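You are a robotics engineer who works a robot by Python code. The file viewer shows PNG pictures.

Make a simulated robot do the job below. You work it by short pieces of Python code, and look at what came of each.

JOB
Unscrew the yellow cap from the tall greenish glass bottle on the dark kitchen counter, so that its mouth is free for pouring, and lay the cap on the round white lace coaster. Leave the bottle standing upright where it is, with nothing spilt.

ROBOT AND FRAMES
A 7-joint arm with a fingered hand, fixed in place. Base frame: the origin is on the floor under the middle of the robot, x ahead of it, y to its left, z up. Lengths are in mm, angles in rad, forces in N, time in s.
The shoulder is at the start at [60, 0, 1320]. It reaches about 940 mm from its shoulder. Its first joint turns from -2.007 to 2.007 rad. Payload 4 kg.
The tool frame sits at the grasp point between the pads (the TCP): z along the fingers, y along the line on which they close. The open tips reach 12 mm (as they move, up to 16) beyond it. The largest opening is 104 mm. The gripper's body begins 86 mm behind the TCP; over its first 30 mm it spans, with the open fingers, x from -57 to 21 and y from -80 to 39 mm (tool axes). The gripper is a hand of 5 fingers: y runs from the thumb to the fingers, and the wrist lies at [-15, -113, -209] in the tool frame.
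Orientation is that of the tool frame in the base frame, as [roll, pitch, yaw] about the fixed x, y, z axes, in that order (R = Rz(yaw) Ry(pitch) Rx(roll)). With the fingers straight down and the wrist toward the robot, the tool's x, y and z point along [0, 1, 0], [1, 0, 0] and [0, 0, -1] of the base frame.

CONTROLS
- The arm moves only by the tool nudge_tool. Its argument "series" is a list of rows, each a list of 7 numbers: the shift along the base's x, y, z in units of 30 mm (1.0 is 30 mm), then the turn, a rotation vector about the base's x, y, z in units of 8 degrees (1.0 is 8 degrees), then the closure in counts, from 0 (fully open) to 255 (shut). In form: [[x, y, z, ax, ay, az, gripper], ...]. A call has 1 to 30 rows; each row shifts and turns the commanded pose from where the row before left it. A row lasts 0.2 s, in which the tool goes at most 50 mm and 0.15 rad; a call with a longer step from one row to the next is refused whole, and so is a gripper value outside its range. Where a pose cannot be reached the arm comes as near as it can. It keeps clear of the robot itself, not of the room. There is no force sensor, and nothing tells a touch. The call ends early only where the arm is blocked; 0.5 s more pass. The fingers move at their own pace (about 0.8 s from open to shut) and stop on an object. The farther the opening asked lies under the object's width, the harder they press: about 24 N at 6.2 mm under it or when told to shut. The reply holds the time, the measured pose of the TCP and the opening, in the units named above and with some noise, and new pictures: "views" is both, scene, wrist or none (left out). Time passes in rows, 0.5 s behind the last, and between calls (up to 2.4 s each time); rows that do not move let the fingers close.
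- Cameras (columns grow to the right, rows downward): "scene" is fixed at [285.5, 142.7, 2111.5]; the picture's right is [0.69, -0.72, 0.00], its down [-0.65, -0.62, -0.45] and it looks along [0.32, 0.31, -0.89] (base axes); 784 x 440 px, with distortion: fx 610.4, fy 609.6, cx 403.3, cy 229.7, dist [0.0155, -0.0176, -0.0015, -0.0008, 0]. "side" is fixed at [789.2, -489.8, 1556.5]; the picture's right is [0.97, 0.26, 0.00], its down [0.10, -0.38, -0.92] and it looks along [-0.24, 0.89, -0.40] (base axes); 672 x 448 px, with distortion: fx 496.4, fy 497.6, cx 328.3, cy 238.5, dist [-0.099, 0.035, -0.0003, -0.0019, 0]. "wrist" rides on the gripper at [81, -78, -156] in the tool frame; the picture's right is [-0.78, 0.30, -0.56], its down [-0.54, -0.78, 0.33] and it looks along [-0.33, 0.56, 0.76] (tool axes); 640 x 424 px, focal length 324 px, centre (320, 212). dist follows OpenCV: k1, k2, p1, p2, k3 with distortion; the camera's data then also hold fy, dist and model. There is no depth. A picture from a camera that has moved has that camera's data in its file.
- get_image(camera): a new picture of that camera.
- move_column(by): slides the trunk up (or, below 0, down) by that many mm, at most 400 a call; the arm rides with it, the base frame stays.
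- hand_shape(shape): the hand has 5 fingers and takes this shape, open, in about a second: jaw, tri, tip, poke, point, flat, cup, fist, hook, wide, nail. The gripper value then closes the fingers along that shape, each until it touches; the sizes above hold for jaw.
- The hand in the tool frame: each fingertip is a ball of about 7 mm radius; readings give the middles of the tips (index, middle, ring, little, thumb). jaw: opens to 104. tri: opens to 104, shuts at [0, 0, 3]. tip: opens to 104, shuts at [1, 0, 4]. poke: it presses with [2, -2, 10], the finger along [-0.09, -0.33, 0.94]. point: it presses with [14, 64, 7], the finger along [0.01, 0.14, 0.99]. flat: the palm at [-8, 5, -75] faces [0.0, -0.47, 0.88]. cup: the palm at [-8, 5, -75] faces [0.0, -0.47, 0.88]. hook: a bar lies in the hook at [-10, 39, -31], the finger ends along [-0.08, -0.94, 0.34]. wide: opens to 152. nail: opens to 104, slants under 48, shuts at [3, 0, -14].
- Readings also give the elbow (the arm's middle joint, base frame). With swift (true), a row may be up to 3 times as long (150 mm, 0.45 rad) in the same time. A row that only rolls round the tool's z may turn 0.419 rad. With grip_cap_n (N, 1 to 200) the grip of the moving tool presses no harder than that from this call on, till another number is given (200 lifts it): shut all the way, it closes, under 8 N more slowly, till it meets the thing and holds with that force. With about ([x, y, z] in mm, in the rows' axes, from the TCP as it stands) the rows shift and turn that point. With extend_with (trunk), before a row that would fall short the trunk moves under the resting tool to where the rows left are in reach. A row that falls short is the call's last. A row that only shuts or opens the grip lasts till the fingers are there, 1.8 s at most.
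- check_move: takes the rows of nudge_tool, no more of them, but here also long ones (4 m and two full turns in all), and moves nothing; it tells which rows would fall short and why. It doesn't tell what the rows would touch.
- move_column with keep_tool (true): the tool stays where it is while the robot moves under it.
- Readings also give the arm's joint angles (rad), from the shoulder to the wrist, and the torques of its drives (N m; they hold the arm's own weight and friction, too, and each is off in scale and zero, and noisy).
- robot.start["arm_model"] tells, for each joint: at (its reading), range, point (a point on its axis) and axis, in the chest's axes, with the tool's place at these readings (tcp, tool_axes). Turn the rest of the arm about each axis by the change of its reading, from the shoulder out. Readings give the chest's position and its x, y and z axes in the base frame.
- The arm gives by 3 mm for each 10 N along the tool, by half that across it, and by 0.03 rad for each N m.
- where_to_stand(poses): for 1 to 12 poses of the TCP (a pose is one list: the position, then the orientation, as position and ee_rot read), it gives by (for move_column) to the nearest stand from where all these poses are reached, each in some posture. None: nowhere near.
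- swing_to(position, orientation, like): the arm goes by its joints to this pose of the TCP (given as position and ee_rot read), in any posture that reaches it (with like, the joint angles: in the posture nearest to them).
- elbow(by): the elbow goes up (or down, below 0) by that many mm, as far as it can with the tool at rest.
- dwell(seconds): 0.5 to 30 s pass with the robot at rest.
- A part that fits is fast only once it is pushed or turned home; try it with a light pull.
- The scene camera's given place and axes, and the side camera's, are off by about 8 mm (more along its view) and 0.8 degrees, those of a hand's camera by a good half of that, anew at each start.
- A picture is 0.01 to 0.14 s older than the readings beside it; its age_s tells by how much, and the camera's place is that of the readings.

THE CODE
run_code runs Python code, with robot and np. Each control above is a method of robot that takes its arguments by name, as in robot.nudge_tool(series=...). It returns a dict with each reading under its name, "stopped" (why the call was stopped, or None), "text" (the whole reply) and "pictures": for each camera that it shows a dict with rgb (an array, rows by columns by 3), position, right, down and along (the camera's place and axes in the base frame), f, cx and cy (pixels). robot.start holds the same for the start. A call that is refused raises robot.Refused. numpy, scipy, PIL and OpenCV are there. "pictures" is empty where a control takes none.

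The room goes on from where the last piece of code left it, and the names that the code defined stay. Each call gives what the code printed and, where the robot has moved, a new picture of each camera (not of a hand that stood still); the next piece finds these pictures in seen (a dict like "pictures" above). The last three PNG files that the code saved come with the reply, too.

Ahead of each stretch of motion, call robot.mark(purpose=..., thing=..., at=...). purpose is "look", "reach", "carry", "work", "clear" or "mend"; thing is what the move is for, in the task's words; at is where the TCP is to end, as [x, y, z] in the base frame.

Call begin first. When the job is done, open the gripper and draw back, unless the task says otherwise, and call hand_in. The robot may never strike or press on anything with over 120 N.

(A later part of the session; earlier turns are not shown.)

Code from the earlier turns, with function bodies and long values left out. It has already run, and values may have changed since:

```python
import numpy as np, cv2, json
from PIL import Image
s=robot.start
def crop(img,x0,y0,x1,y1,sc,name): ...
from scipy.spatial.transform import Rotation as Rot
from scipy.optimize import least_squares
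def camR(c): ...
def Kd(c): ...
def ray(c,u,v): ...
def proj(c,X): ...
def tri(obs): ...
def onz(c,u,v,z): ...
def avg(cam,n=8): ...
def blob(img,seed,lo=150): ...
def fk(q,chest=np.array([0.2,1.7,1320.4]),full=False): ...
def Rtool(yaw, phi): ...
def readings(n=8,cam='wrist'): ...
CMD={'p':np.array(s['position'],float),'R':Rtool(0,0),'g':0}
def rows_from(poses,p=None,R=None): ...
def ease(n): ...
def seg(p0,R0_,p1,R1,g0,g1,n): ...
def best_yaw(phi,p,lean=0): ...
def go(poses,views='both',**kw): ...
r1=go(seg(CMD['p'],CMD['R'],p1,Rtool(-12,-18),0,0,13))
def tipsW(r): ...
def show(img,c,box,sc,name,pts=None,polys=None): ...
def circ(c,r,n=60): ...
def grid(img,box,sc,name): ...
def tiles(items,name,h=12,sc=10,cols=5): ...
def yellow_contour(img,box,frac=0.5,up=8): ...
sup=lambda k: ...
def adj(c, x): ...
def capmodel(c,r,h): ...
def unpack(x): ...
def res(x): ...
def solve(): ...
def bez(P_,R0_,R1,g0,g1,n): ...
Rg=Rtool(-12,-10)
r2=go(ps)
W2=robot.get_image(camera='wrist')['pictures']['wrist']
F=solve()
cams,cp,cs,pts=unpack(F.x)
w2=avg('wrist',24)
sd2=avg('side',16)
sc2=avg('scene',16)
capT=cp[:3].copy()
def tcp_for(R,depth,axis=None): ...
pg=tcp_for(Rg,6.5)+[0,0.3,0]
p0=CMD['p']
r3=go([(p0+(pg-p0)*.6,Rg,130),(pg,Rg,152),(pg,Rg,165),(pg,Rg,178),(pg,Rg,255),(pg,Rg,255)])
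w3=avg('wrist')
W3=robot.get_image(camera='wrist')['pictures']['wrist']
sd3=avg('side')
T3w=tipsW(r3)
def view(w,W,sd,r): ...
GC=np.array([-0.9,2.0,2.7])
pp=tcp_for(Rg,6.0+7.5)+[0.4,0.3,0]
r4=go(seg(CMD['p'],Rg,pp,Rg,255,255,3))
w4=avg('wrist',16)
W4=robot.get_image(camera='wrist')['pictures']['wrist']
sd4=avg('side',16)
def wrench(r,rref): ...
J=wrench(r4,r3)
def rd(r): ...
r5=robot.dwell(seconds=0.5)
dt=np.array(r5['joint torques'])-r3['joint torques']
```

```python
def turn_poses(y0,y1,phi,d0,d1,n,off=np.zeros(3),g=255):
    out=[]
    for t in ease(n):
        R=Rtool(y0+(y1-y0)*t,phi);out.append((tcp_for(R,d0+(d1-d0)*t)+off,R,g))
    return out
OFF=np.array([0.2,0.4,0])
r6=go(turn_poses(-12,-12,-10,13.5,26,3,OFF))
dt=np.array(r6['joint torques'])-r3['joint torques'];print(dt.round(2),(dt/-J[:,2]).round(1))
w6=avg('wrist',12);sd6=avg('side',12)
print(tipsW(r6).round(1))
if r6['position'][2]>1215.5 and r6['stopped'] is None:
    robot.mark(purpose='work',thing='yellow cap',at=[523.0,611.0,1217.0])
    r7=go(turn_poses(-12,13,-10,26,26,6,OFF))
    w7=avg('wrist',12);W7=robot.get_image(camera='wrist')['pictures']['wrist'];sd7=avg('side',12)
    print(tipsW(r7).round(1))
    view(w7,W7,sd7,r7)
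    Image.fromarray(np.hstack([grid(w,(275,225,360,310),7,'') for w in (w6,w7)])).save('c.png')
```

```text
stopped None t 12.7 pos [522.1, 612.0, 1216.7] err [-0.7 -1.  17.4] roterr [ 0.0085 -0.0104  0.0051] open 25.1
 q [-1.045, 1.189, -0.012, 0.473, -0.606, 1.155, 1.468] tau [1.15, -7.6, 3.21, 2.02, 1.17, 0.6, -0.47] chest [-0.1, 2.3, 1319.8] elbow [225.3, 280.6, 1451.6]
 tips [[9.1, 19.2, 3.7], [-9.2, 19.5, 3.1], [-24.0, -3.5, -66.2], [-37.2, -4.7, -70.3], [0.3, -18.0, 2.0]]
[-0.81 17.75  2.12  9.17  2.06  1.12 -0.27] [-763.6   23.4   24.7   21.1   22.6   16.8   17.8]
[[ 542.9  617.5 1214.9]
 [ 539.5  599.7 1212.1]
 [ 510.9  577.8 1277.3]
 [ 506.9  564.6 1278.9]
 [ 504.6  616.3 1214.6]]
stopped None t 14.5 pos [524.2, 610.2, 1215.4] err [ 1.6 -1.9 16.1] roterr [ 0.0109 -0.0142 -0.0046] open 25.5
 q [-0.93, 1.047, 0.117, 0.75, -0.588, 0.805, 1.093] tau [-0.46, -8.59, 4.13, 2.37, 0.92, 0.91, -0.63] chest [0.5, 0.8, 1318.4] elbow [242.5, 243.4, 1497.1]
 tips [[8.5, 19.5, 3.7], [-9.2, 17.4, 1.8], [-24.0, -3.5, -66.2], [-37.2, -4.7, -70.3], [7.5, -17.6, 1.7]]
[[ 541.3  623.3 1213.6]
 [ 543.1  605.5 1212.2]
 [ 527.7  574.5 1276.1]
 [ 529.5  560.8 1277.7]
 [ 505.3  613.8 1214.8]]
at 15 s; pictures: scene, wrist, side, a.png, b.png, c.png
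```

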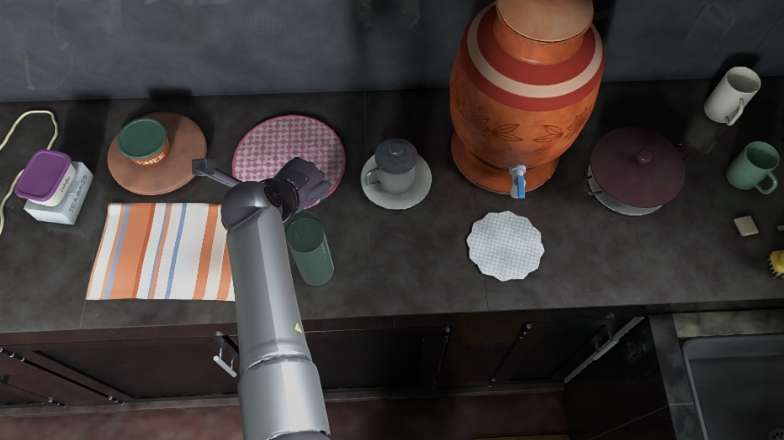

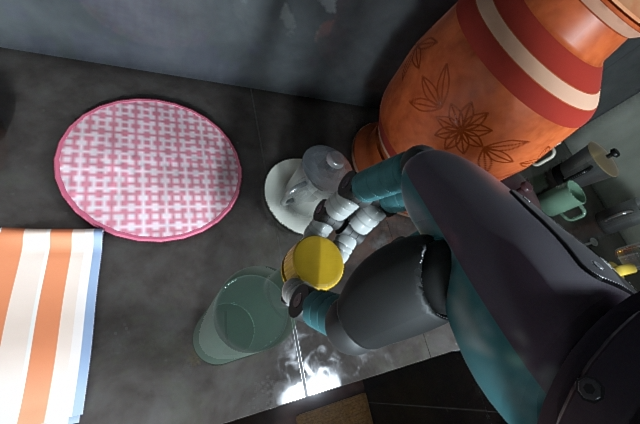

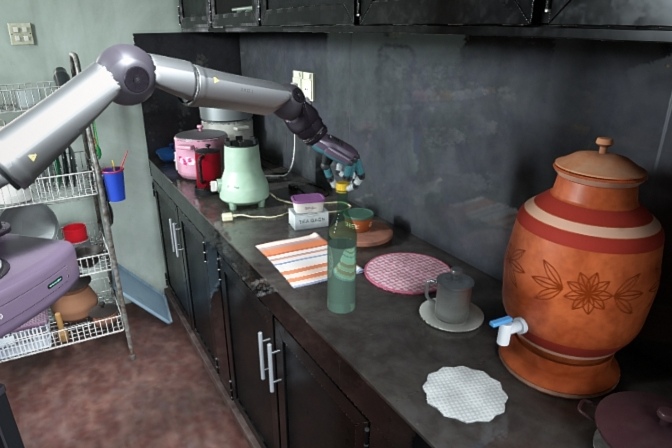

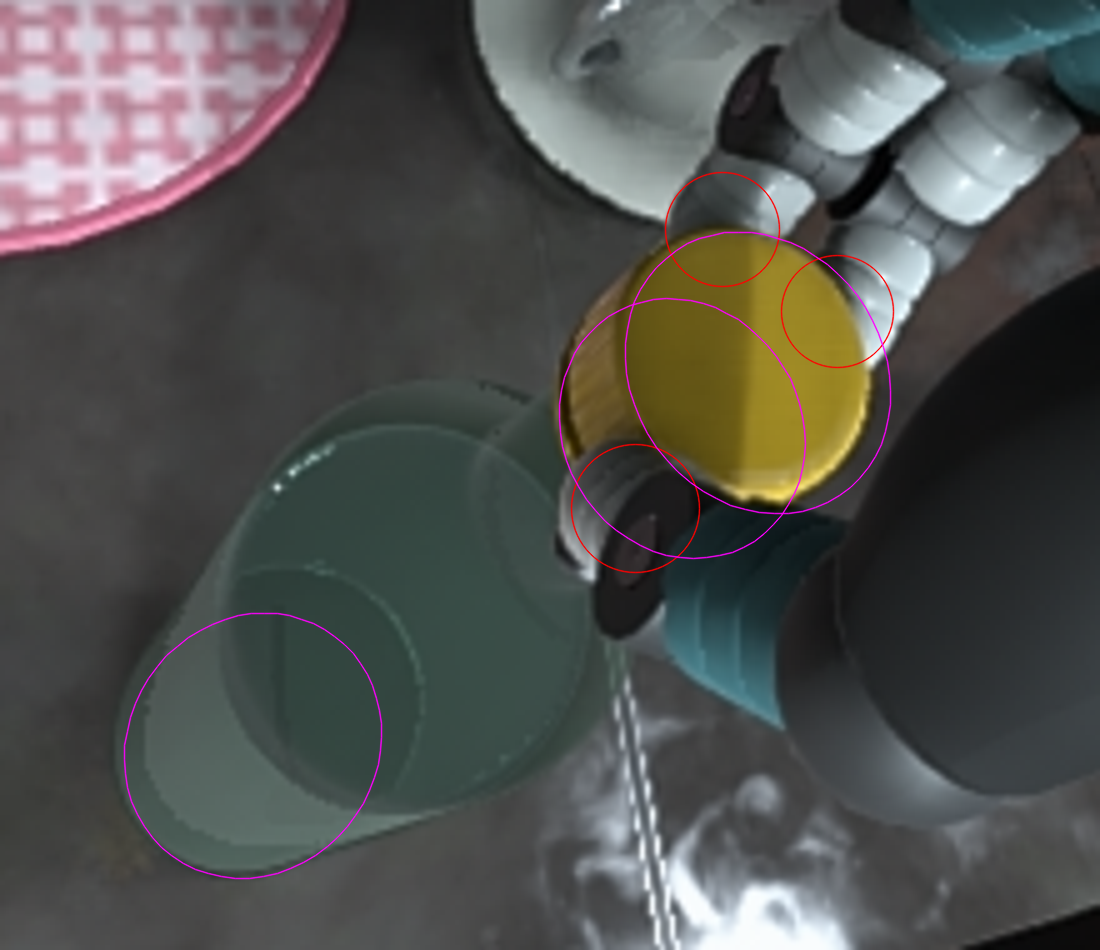

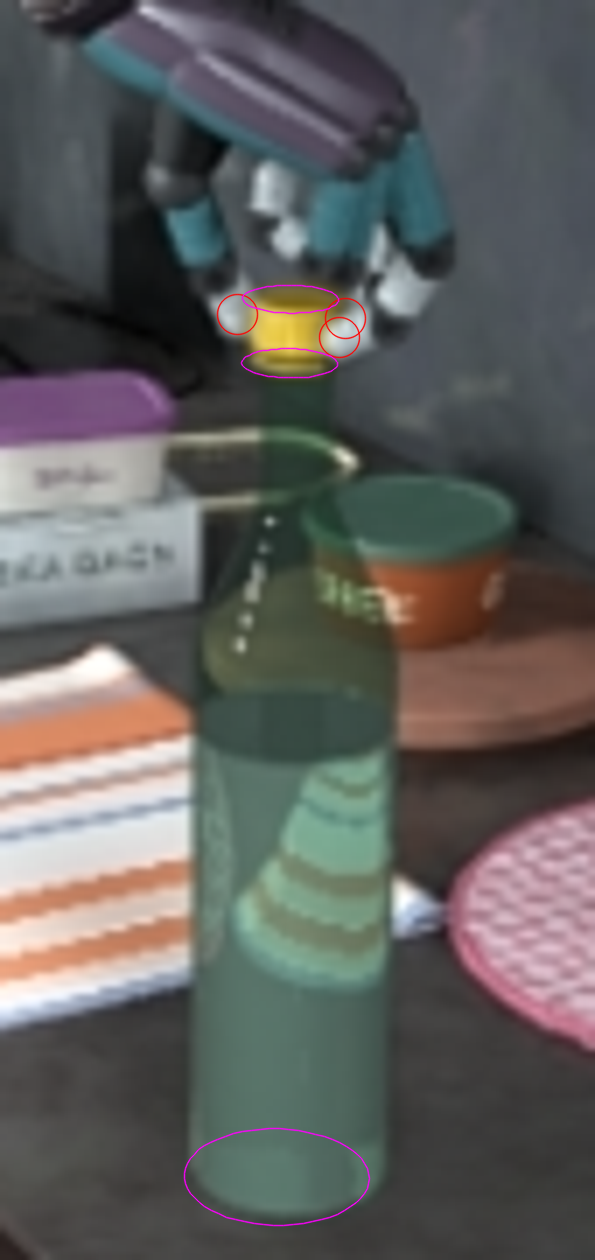

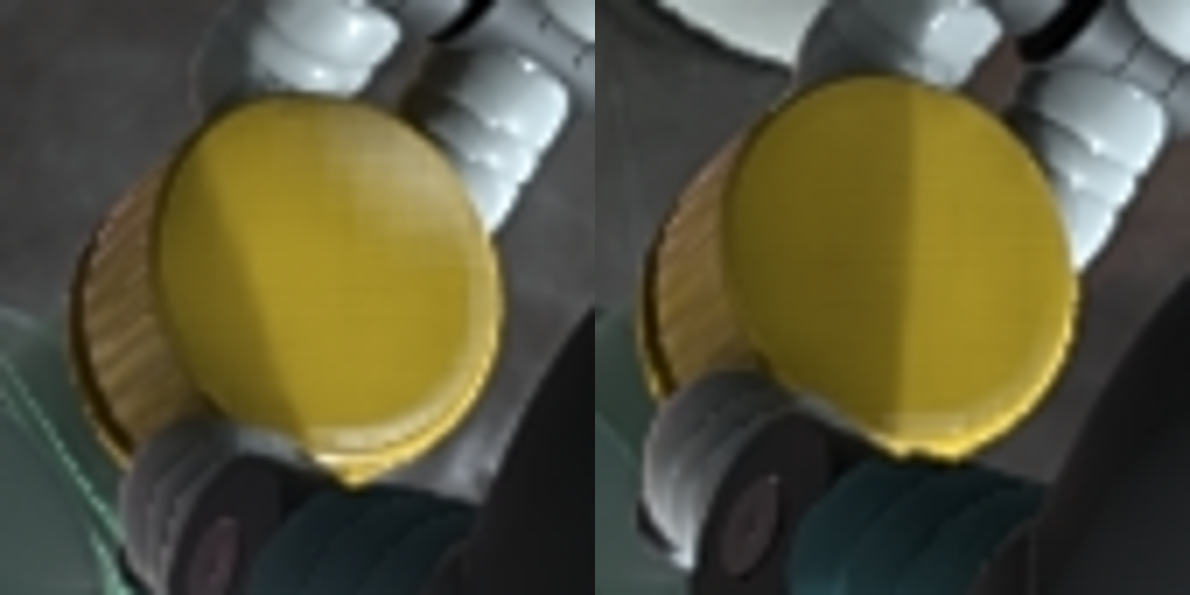

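```python
sc7=avg('scene',16);sd7=avg('side',24);w7=avg('wrist',24)
def enh(a,lo,gain): return np.clip((a.astype(float)-lo)*gain,0,255).astype(np.uint8)
box=(318,172,366,320)
ims=[grid(enh(i,20,1.6),box,7,'') for i in (sd2,sd4,sd6,sd7)]
Image.fromarray(np.hstack(ims)).save('a.png')
box=(278,205,342,295)
Image.fromarray(np.hstack([grid(enh(i,25,2.6),box,9,'') for i in (sc2,sc7)])).save('b.png')
Image.fromarray(np.hstack([grid(enh(i,35,2.8),(185,258,305,370),6,'') for i in (w6,w7)])).save('c.png')
def shift(a,b,box):
    x0,y0,x1,y1=box
    f=lambda i:(i[y0:y1,x0:x1,1].astype(np.float32)-i[y0:y1,x0:x1,0].astype(np.float32))
    M=np.eye(2,3,dtype=np.float32)
    _,M=cv2.findTransformECC(f(a),f(b),M,cv2.MOTION_TRANSLATION,(3,200,1e-6),None,3);return M[:,2].round(2)
for n,i in [('3',sd3),('4',sd4),('6',sd6),('7',sd7)]:
    print(n,'foot',shift(sd2,i,(320,292,360,320)),'neck',shift(sd2,i,(330,195,354,201)))
print('scene foot',shift(sc2,sc7,(296,266,340,294)))
```

```text
3 foot [0.03 0.01] neck [0.35 0.09]
4 foot [0.05 0.01] neck [0.13 0.07]
6 foot [0.04 0.06] neck [0.18 0.11]
7 foot [ 1.08 -0.09] neck [0.81 1.14]
scene foot [ 0.63 -1.17]
at 15 s; pictures: a.png, b.png, c.png
```

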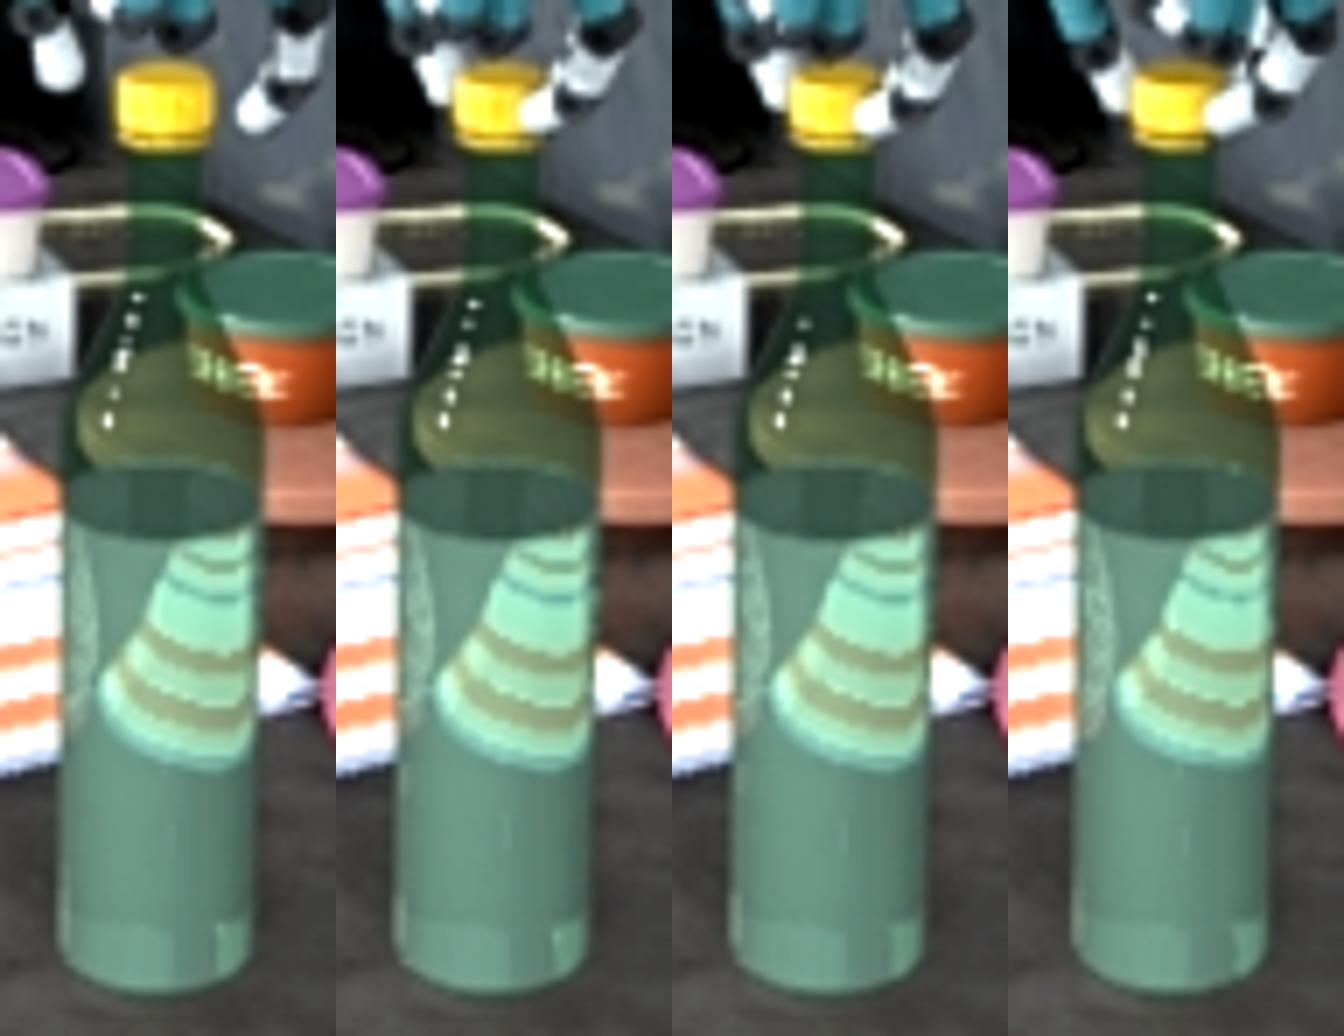

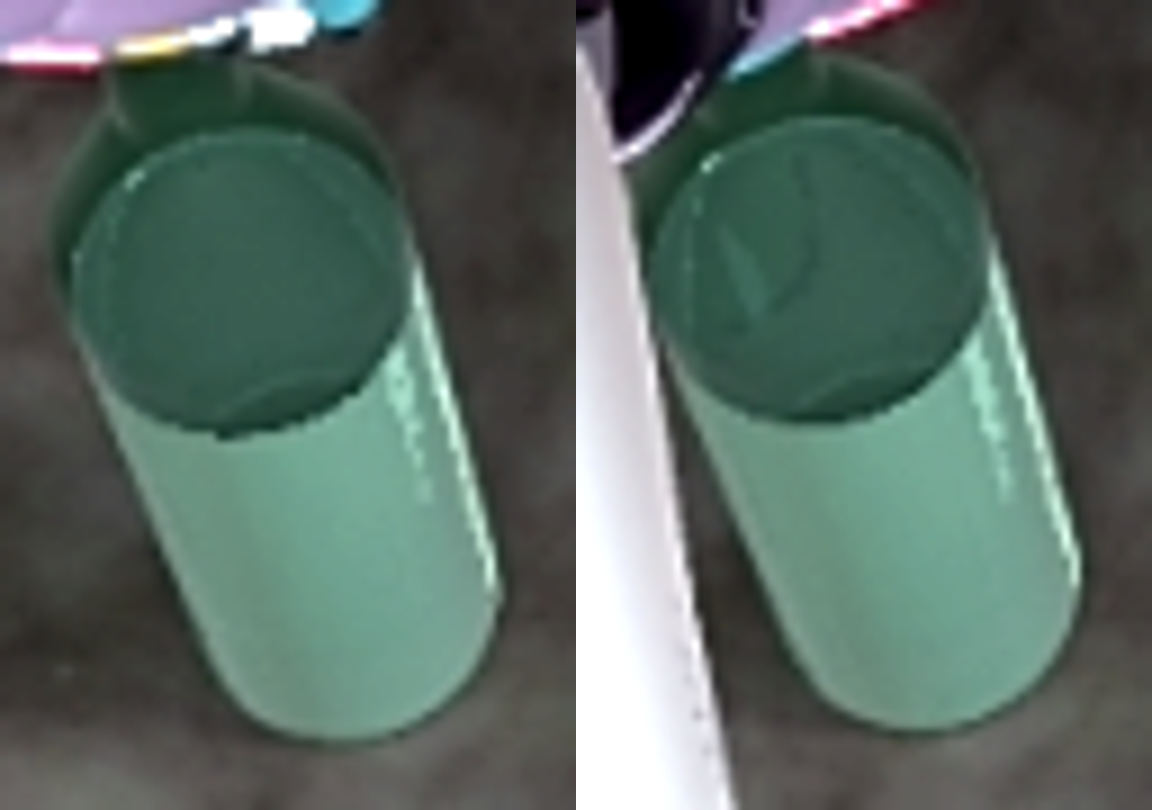

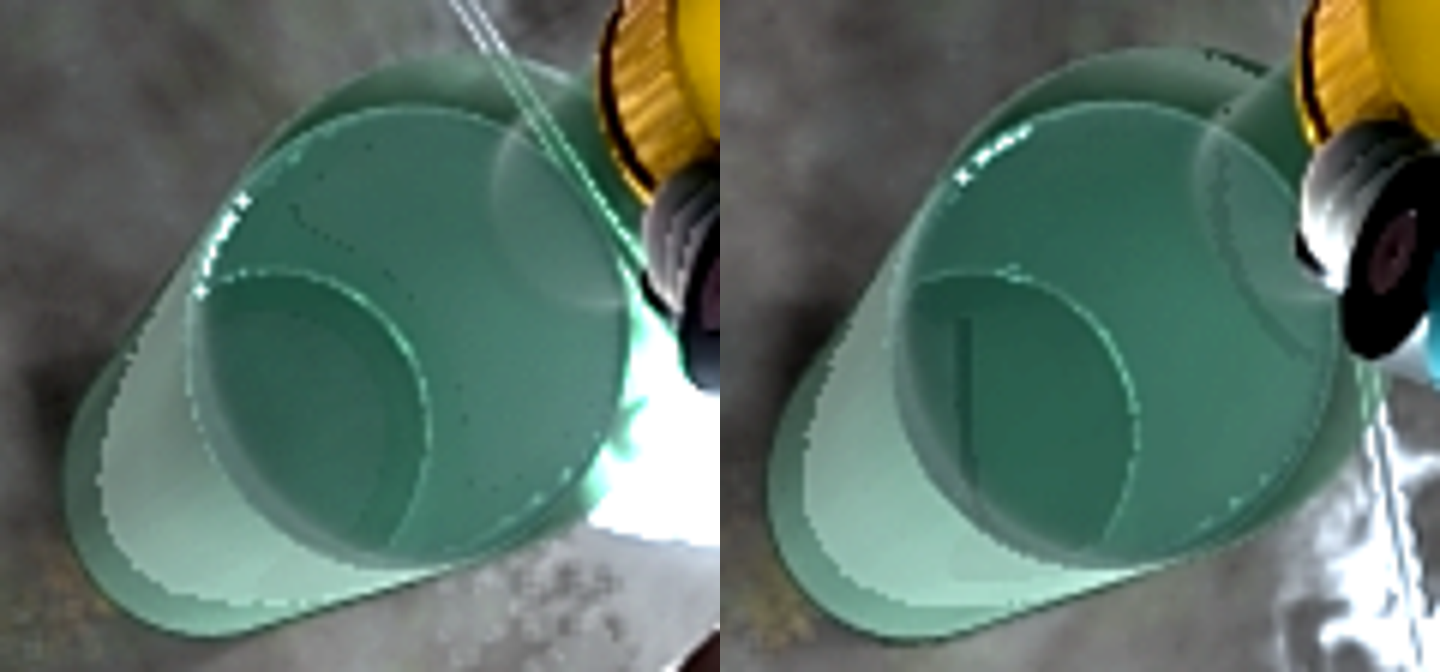

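```python
def gripc(r):
    T=np.array(r['fingertips'])[[0,1,4]];Tw=tipsW(r)[[0,1,4]]
    A=2*(Tw[1:,:2]-Tw[0,:2]);b=(Tw[1:,:2]**2).sum(1)-(Tw[0,:2]**2).sum();c=np.linalg.solve(A,b)
    ang=np.degrees(np.arctan2(Tw[:,1]-c[1],Tw[:,0]-c[0]))
    print('  grip centre',c.round(1),'rad',np.linalg.norm(Tw[0,:2]-c).round(1),'angles',ang.round(1),'depths',(capT[2]-Tw[:,2]).round(1))
for r in (r3,r6,r7): gripc(r)
robot.mark(purpose='work',thing='yellow cap',at=[524.0,610.0,1213.0])
r8=go(turn_poses(13,13,-10,26,38,3,OFF));gripc(r8)
sd8=avg('side',12);sc8=avg('scene',8);w8=avg('wrist',12)
print('foot',shift(sd2,sd8,(320,292,360,320)),shift(sc2,sc8,(296,266,340,294)))
if r8['position'][2]>1211.5 and r8['stopped'] is None:
    r9=go(turn_poses(13,28,-10,38,38,4,OFF));gripc(r9)
    w9=avg('wrist',12);W9=robot.get_image(camera='wrist')['pictures']['wrist'];sd9=avg('side',12);sc9=avg('scene',8)
    print('foot',shift(sd2,sd9,(320,292,360,320)))
    view(w9,W9,sd9,r9)
    Image.fromarray(np.hstack([grid(w,(270,222,355,307),7,'') for w in (w8,w9)])).save('c.png')
```

```text
grip centre [525.3 610.9] rad 19.9 angles [ 18. -36. 167.] depths [5.4 7.1 5. ]
  grip centre [523.9 611.9] rad 19.8 angles [ 16.5 -37.9 167.1] depths [ 7.6 10.4  7.9]
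  grip centre [524.9 612.6] rad 19.6 angles [ 33.2 -21.1 176.4] depths [ 8.9 10.3  7.7]
stopped None t 15.5 pos [525.3, 611.0, 1212.9] err [ 2.7 -1.1 25.6] roterr [ 0.0205 -0.0201 -0.0041] open 26.0
 q [-0.932, 1.052, 0.112, 0.757, -0.592, 0.784, 1.101] tau [-1.86, -0.1, 3.65, 7.29, 1.3, 1.85, -0.65] chest [-1.0, -0.8, 1320.3] elbow [242.6, 243.2, 1494.7]
 tips [[8.5, 19.5, 3.7], [-9.5, 15.5, 1.0], [-24.0, -3.5, -66.2], [-37.2, -4.7, -70.3], [7.5, -17.6, 1.7]]
  grip centre [525.6 614.7] rad 19.2 angles [  29.4  -28.6 -179.7] depths [11.2 12.  10.3]
foot [ 1.1  -0.11] [ 0.58 -1.21]
stopped None t 16.9 pos [526.3, 609.8, 1209.7] err [ 3.6 -1.8 22.4] roterr [ 0.0242 -0.0168 -0.0043] open 26.0
 q [-0.815, 1.04, 0.271, 0.808, -0.548, 0.668, 0.771] tau [-1.24, -1.8, 3.33, 6.54, 0.67, 2.26, -0.81] chest [-0.5, -0.6, 1319.0] elbow [262.5, 221.1, 1498.2]
 tips [[9.1, 20.8, 3.4], [-9.7, 13.0, -0.9], [-24.0, -3.5, -66.2], [-37.2, -4.7, -70.3], [12.4, -16.9, 1.3]]
  grip centre [524.8 616. ] rad 19.5 angles [  37.8  -26.5 -171. ] depths [13.9 13.4 12.2]
foot [ 1.33 -0.27]
at 17 s; pictures: scene, wrist, side, a.png, b.png, c.png
```

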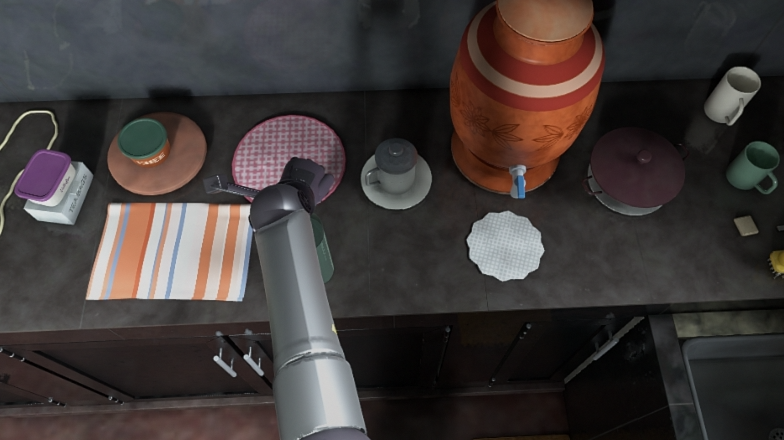

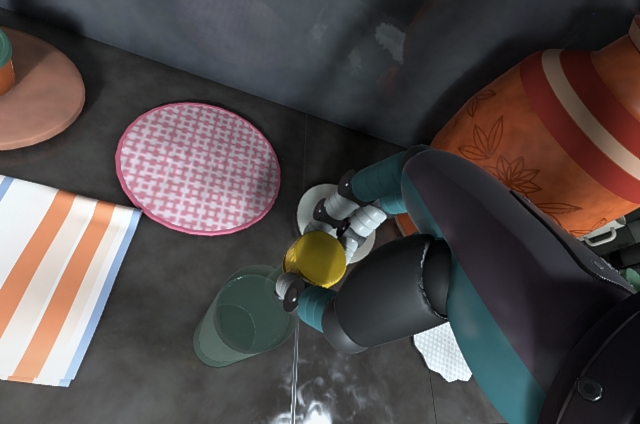

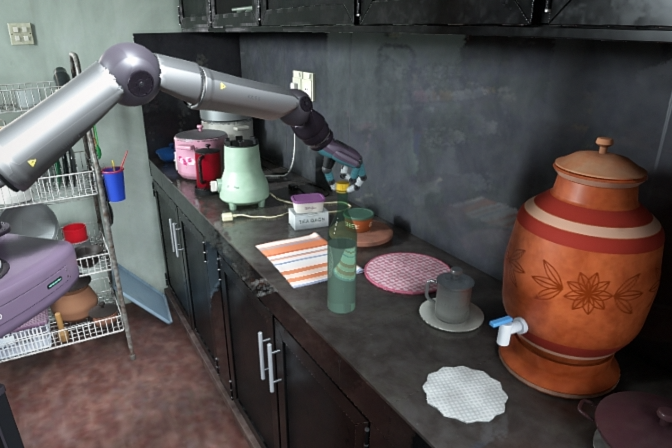

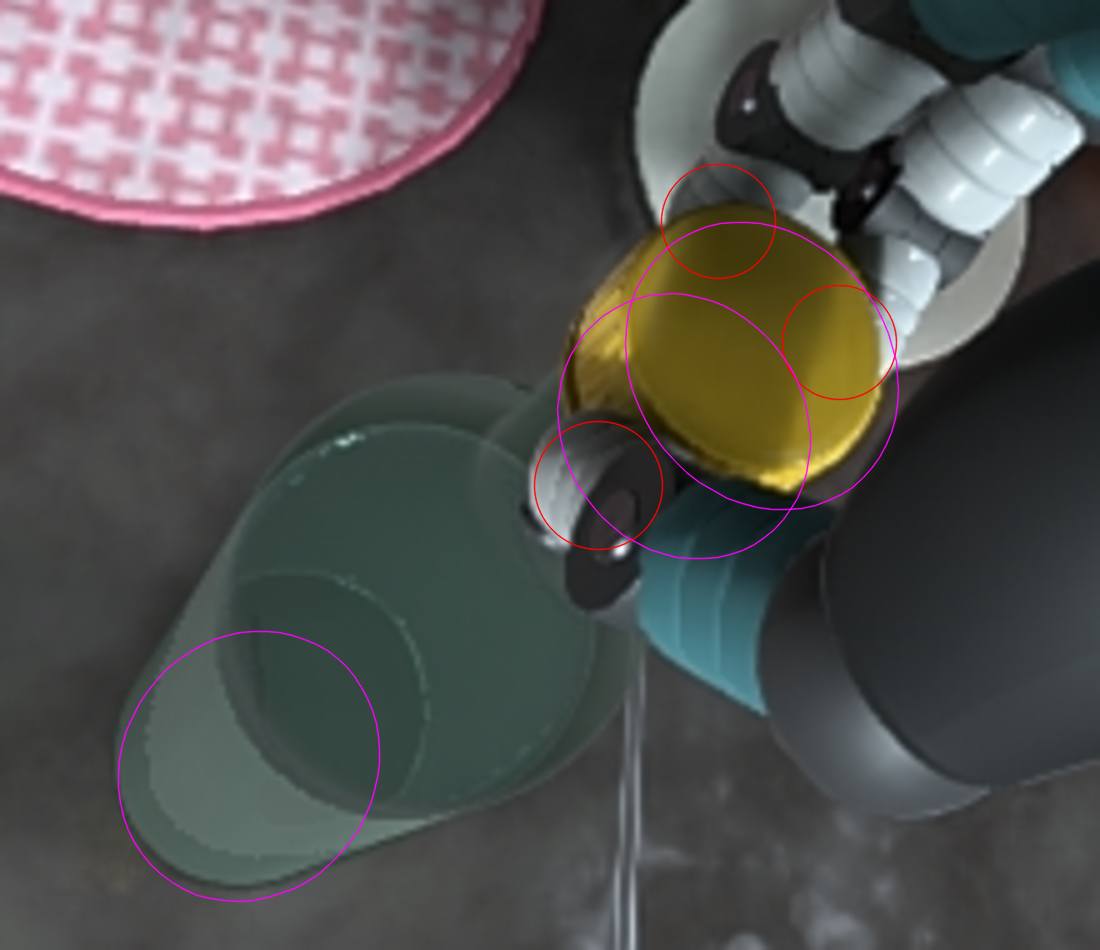

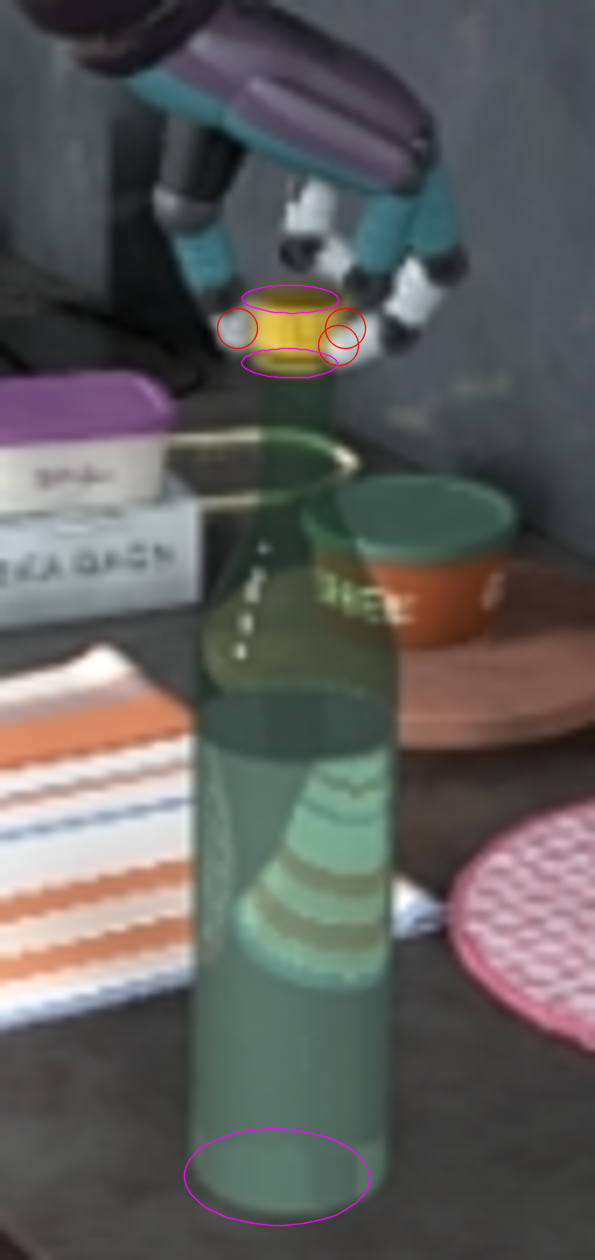

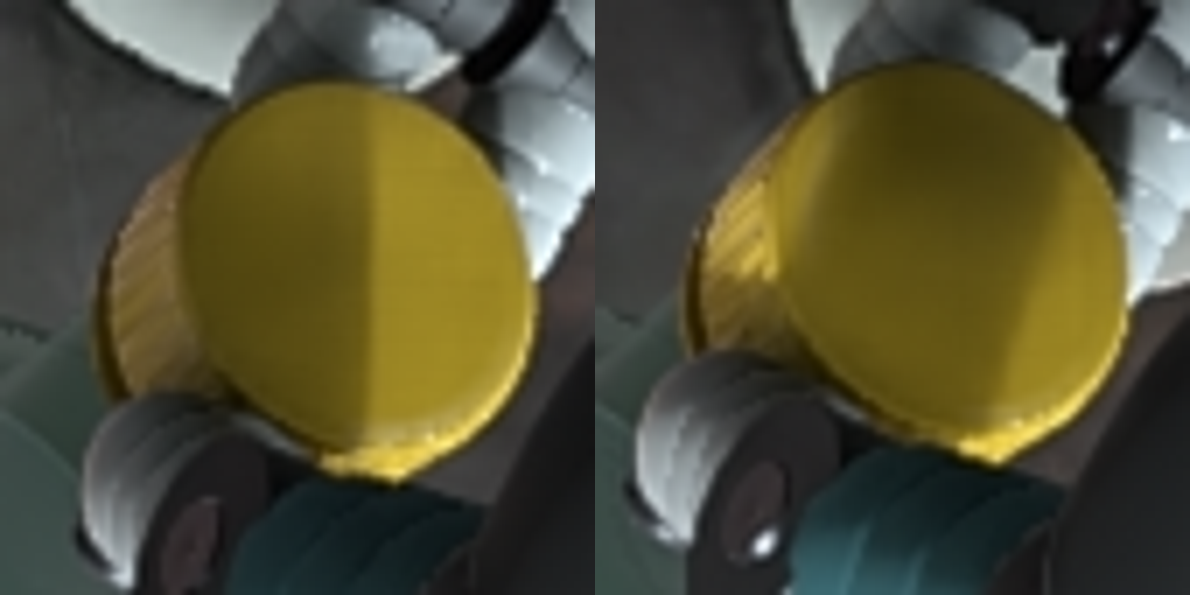

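```python
w9=avg('wrist',32);sd9=avg('side',32)
Image.fromarray(np.vstack([np.hstack([grid(enh(w,10,1.5),(272,238,316,298),9,'') for w in (w2,w3,w6)]),np.hstack([grid(enh(w,10,1.5),(272,232,316,292),9,'') for w in (w7,w8,w9)])])).save('a.png')
Image.fromarray(np.hstack([grid(w,(328,175,356,203),12,'') for w in (sd2,sd7,sd9)])).save('b.png')
for n,i in [('2',sd2),('3',sd3),('6',sd6),('7',sd7),('8',sd8),('9',sd9)]:
    print(n,(i[178:198,340:343,0].astype(float)-i[178:198,340:343,2]).mean(1).round().astype(int))
# gravity model of forearm+hand from free-air poses
def Greg(r):
    q=np.array(r['joint angles']);p,R,P_,A_=fk(q,np.array(r['chest position']),True)
    g=np.array([0,0,9.81]);Y=np.zeros((7,6))
    for j in range(7):
        t=lambda x:A_[j]@np.cross(x/1000,g)
        Y[j,0]=t(P_[5]-P_[j]) if j<4 else 0
        Y[j,1]=t(P_[3]-P_[j]) if j<3 else 0
        for k in range(3): Y[j,2+k]=t(R[:,k]*100)
    J=np.array([np.r_[np.cross(a,(p-o)/1000),a] for a,o in zip(A_,P_)])
    return Y[:,:5],J,R
free=[s,r,r1,r2,r3] if 'joint angles' in r else [s,r1,r2,r3]
free=[s,r1,r2,r3]
sg=np.array([.5,.4,.3,.25,.08,.05,.025])
A=np.vstack([np.hstack([Greg(x)[0],np.eye(7)])/sg[:,None] for x in free]);b=np.concatenate([np.array(x['joint torques'])/sg for x in free])
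A=np.vstack([A,np.hstack([np.zeros((7,5)),np.diag(1/(3*sg))])]);b=np.r_[b,np.zeros(7)]
th=np.linalg.lstsq(A,b,rcond=None)[0];print(th.round(2))
def ext(x,verbose=True):
    Y,J,R=Greg(x);d=np.array(x['joint torques'])-Y@th[:5]-th[5:]
    sg2=np.hypot(sg,0.04*np.abs(d))
    A=np.vstack([J/sg2[:,None],np.diag([1/4,1/4,1/100,1/.15,1/.15,1/1])]);w=np.linalg.lstsq(A,np.r_[d/sg2,np.zeros(6)],rcond=None)[0]
    print(d.round(2),'F,M on cap',w.round(2));return w
for x in (s,r1,r2,r3,r4,r5,r6,r7,r8,r9): ext(x)
```

```text
2 [ -5   4  31  69 100 120 137 150 158 161 160 154 138 116  88  50  14  -4
  -9  -8]
3 [ -4   3  24  58  88 108 127 143 150 151 151 147 133 112  87  52  17  -3
  -9  -8]
6 [ -6   4  26  58  87 108 125 139 146 146 145 140 128 109  83  48  13  -5
  -9  -9]
7 [ -9   0  22  53  80 103 127 147 158 161 160 149 128 103  78  44  12  -5
  -9  -9]
8 [-12  -3  15  42  67  92 119 141 150 153 152 144 125 102  77  44  12  -5
  -8  -8]
9 [ -8  -2  19  46  69  92 120 141 151 155 153 142 118  94  70  39   8  -6
 -10  -9]
[ 2.13  3.18 -0.17  0.8   1.2   1.19 -0.81  1.87  0.12 -0.08 -0.28 -0.12]
[-0.07 -0.06  0.17 -0.41 -0.04 -0.01 -0.03] F,M on cap [-0.35  0.21  0.79 -0.05 -0.01  0.02]
[-0.51 -0.22  0.05  0.05  0.07  0.11  0.  ] F,M on cap [-0.8  -0.44  0.37 -0.01 -0.01 -0.04]
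[-0.08  0.27  0.09  0.05  0.05 -0.1   0.02] F,M on cap [ 0.23  0.51 -0.42  0.   -0.   -0.  ]
[ 0.8  -0.09 -0.1   0.32 -0.09 -0.03 -0.  ] F,M on cap [ 0.79 -0.27 -0.37  0.05  0.02  0.04]
[-0.02  6.96  0.25  3.13  0.6   0.35 -0.06] F,M on cap [ 1.23  1.03 -8.62 -0.06 -0.05 -0.07]
[ 0.46  7.29  0.82  3.07  0.77  0.43 -0.1 ] F,M on cap [ 0.86  0.72 -8.72 -0.02  0.06 -0.01]
[-1.000e-02  1.771e+01  2.050e+00  9.500e+00  1.970e+00  1.100e+00
 -2.700e-01] F,M on cap [ 1.330e+00  1.760e+00 -2.315e+01 -1.000e-02 -4.000e-02 -2.000e-02]
[-1.62 15.75  2.16  9.96  1.52  1.67 -0.43] F,M on cap [ -2.21   1.79 -21.02   0.09   0.1    0.3 ]
[-3.02 24.28  1.7  14.88  1.89  2.62 -0.45] F,M on cap [ -1.76   3.37 -32.22   0.    -0.04   0.05]
[-2.4  22.45  0.41 14.03  1.1   3.21 -0.61] F,M on cap [ -3.22   1.9  -29.13   0.1    0.13   0.43]
at 17 s; pictures: a.png, b.png
```

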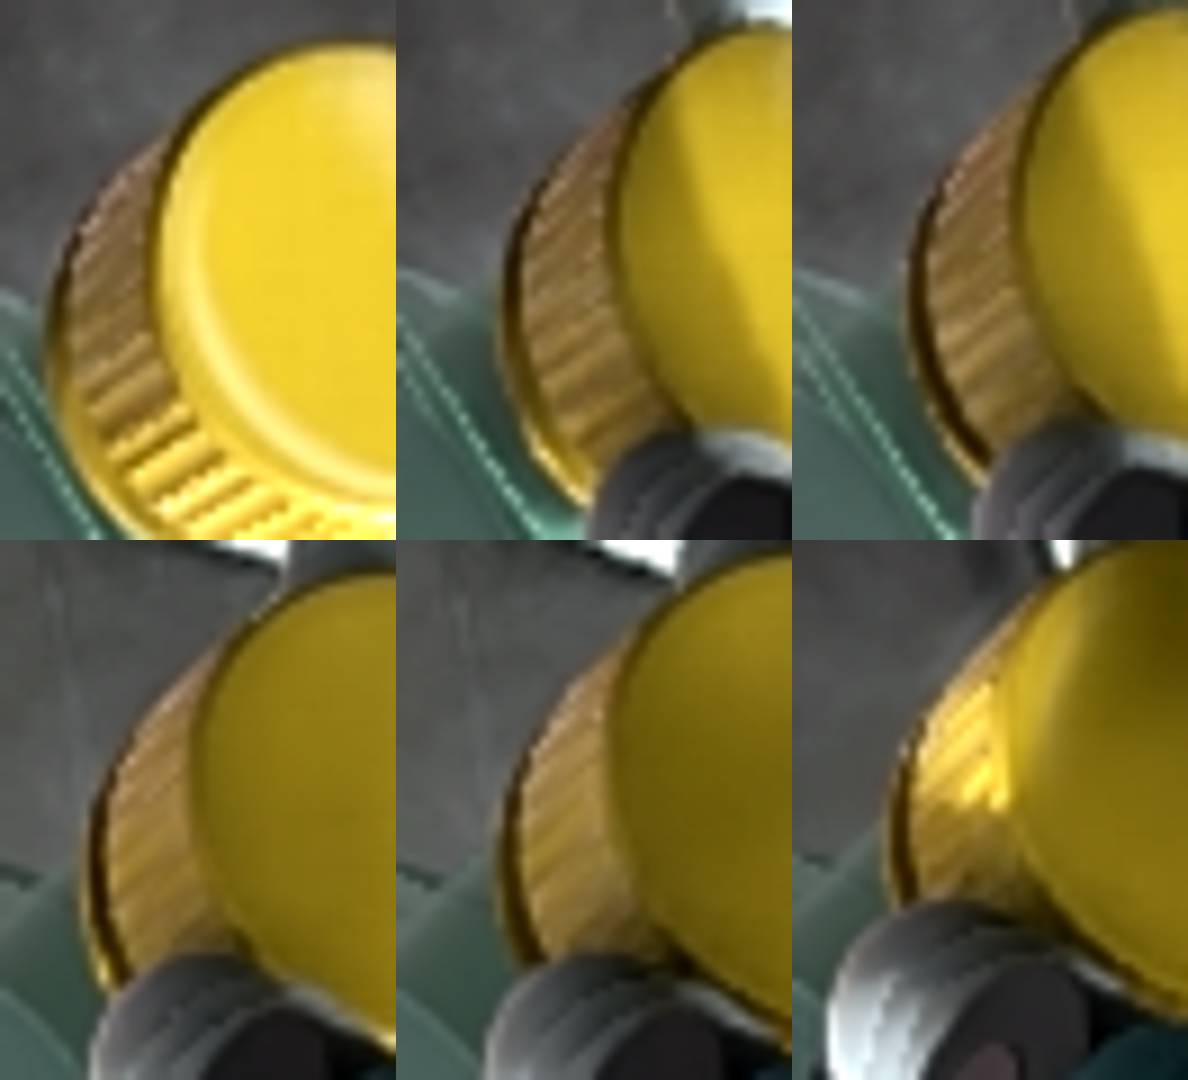

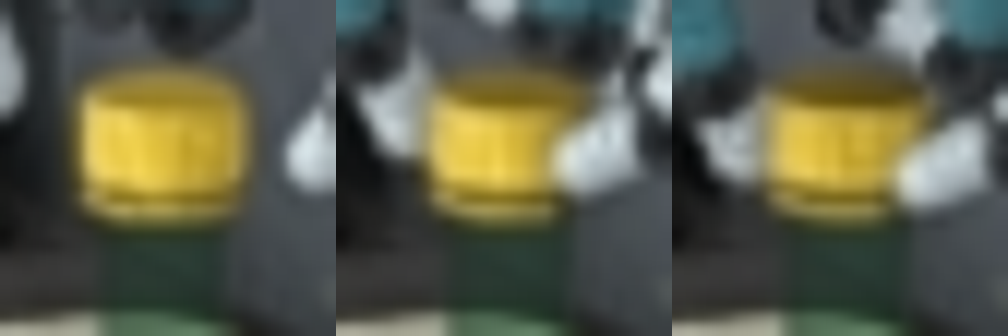

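```python
from scipy.ndimage import map_coordinates, gaussian_filter1d
import matplotlib; matplotlib.use('Agg')
import matplotlib.pyplot as plt
WS={'2':(w2,W2,r2),'3':(w3,W3,r3),'4':(w4,W4,r4),'6':(w6,r6['pictures']['wrist'],r6),'7':(w7,W7,r7),'8':(w8,r8['pictures']['wrist'],r8),'9':(w9,W9,r9)}
def capfit(w,W,z=None,ang=None):
    c=adj(W,F.x[12:18])
    k=yellow_contour(w,(262,215,362,315),22)
    TH2=np.radians(np.arange(0,360,10) if ang is None else ang);D=np.c_[np.cos(TH2),np.sin(TH2)]
    sv=(k@D.T).max(0)
    f=least_squares(lambda x:(proj(c,capmodel([x[0],x[1],x[2]],cp[3],cp[4]))@D.T).max(0)-sv,capT,loss='soft_l1',f_scale=.3)
    return c,f.x,np.abs(f.fun).mean()
def unwrap(w,c,x,a0=60,a1=240):
    A=np.radians(np.arange(a0,a1,.25));Z=np.arange(0,24,.25)
    X=np.stack(np.broadcast_arrays(x[0]+16.1*np.cos(A)[None],x[1]+16.1*np.sin(A)[None],x[2]-Z[:,None]),-1).reshape(-1,3)
    uv=proj(c,X);g=w[...,:2].astype(float).mean(2)
    return map_coordinates(g,[uv[:,1],uv[:,0]],order=3).reshape(len(Z),len(A))
out=[]
for n,(w,W,r_) in WS.items():
    c,x,e=capfit(w,W,ang=np.r_[0:61:10,170:360:10]);print(n,x.round(1),round(e,2))
    U=unwrap(w,c,x);U=U/(gaussian_filter1d(U,25,axis=1)+5)
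    im=np.clip((U-0.95)*500+128,0,255).astype(np.uint8);im=cv2.resize(im,None,fx=1.6,fy=1.4)
    cv2.putText(im,n,(5,20),0,.7,255,2);out.append(im)
Image.fromarray(np.vstack(out)).save('a.png')
```

```text
Traceback (most recent call last):
  File "code19", line 3, in <module>
    import matplotlib; matplotlib.use('Agg')
    ^^^^^^^^^^^^^^^^^
ModuleNotFoundError: No module named 'matplotlib'
at 17 s; pictures: none, as the robot has not moved
```

```python
WS={'2':(w2,W2,r2),'3':(w3,W3,r3),'4':(w4,W4,r4),'6':(w6,r6['pictures']['wrist'],r6),'7':(w7,W7,r7),'8':(w8,r8['pictures']['wrist'],r8),'9':(w9,W9,r9)}
def capfit(w,W,z=None,ang=None):
    c=adj(W,F.x[12:18])
    k=yellow_contour(w,(262,215,362,315),22)
    TH2=np.radians(np.arange(0,360,10) if ang is None else ang);D=np.c_[np.cos(TH2),np.sin(TH2)]
    sv=(k@D.T).max(0)
    f=least_squares(lambda x:(proj(c,capmodel([x[0],x[1],x[2]],cp[3],cp[4]))@D.T).max(0)-sv,capT,loss='soft_l1',f_scale=.3)
    return c,f.x,np.abs(f.fun).mean()
def unwrap(w,c,x,a0=60,a1=240):
    A=np.radians(np.arange(a0,a1,.25));Z=np.arange(0,24,.25)
    X=np.stack(np.broadcast_arrays(x[0]+16.1*np.cos(A)[None],x[1]+16.1*np.sin(A)[None],x[2]-Z[:,None]),-1).reshape(-1,3)
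    uv=proj(c,X);g=w[...,:2].astype(float).mean(2)
    return map_coordinates(g,[uv[:,1],uv[:,0]],order=3).reshape(len(Z),len(A))
out=[]
for n,(w,W,r_) in WS.items():
    c,x,e=capfit(w,W,ang=np.r_[0:61:10,170:360:10]);print(n,x.round(1),round(e,2))
    U=unwrap(w,c,x);U=U/(gaussian_filter1d(U,25,axis=1)+5)
    im=np.clip((U-0.95)*500+128,0,255).astype(np.uint8);im=cv2.resize(im,None,fx=1.6,fy=1.4)
    cv2.putText(im,n,(5,20),0,.7,255,2);out.append(im)
Image.fromarray(np.vstack(out)).save('a.png')
```

```text
2 [ 524.1  612.5 1224.4] 0.25
3 [ 526.3  610.8 1223.2] 0.37
4 [ 524.1  612.3 1223.7] 0.38
6 [ 523.3  612.9 1223.8] 0.3
7 [ 523.9  613.7 1223.9] 0.32
8 [ 525.9  614.1 1224.5] 0.3
9 [ 524.5  614.1 1224.7] 0.39
at 17 s; pictures: a.png
```

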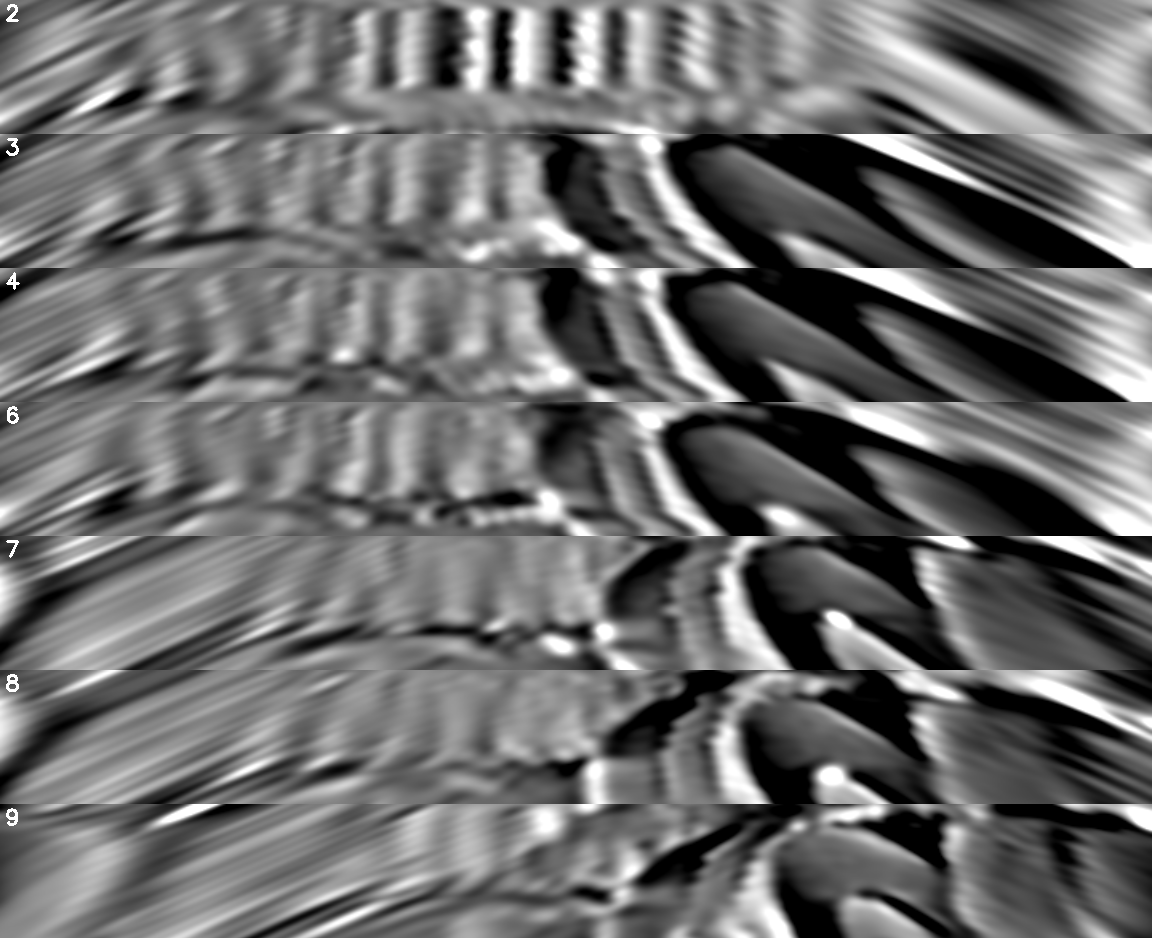

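```python
np.set_printoptions(suppress=True,linewidth=160)
robot.mark(purpose='clear',thing='yellow cap',at=[526.0,609.0,1211.0])
OFF2=OFF+[1.5,-1.5,0]
r10=go(turn_poses(28,28,-10,38,26,2,OFF2));gripc(r10);ext(r10)
w10=avg('wrist',12);sd10=avg('side',12);print('foot',shift(sd2,sd10,(320,292,360,320)))
OFF3=OFF+[3,-3,0]
r11=go(turn_poses(28,28,-10,26,14,2,OFF3));gripc(r11);ext(r11)
w11=avg('wrist',12);sd11=avg('side',12);print('foot',shift(sd2,sd11,(320,292,360,320)))
Image.fromarray(np.hstack([grid(w,(265,220,355,312),5,'') for w in (w9,w10,w11)])).save('c.png')
```

```text
stopped None t 17.6 pos [527.8, 609.1, 1210.7] err [ 3.6 -1.  11.4] roterr [ 0.0169 -0.0095 -0.0035] open 24.8
 q [-0.808, 1.037, 0.278, 0.803, -0.541, 0.684, 0.756] tau [-0.24, -12.36, 3.05, 0.22, 0.27, 1.07, -0.55] chest [0.4, 1.2, 1319.5] elbow [266.2, 217.2, 1494.5]
 tips [[9.6, 20.8, 3.9], [-10.3, 14.1, -0.9], [-24.0, -3.5, -66.2], [-37.2, -4.7, -70.3], [12.4, -16.9, 1.3]]
  grip centre [526.8 614.4] rad 19.9 angles [  42.4  -23.2 -173.7] depths [13.5 12.6 11.1]
[-1.4  11.86  0.1   7.71  0.69  2.02 -0.35] F,M on cap [ -2.84  -0.34 -15.22   0.06   0.11   0.24]
foot [ 1.4  -0.26]
stopped None t 18.6 pos [525.3, 608.1, 1214.1] err [-0.4 -0.5  2.8] roterr [-0.0002 -0.003  -0.0019] open 23.4
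 q [-0.808, 1.025, 0.281, 0.81, -0.536, 0.707, 0.747] tau [0.7, -23.98, 3.03, -6.97, -0.26, -0.7, -0.22] chest [1.8, 3.0, 1319.6] elbow [267.2, 215.6, 1500.3]
 tips [[9.6, 20.8, 3.9], [-8.8, 15.6, 1.5], [-24.0, -3.5, -66.2], [-37.2, -4.7, -70.3], [11.1, -17.7, 2.1]]
  grip centre [523.9 613.7] rad 19.9 angles [  41.1  -16.6 -168.8] depths [10.5 11.4  8.6]
[-0.46  0.12  0.07  0.5   0.16  0.23 -0.02] F,M on cap [-1.23 -0.81 -0.05  0.02  0.03  0.02]
foot [ 0.08 -0.11]
at 19 s; pictures: scene, wrist, side, c.png
```

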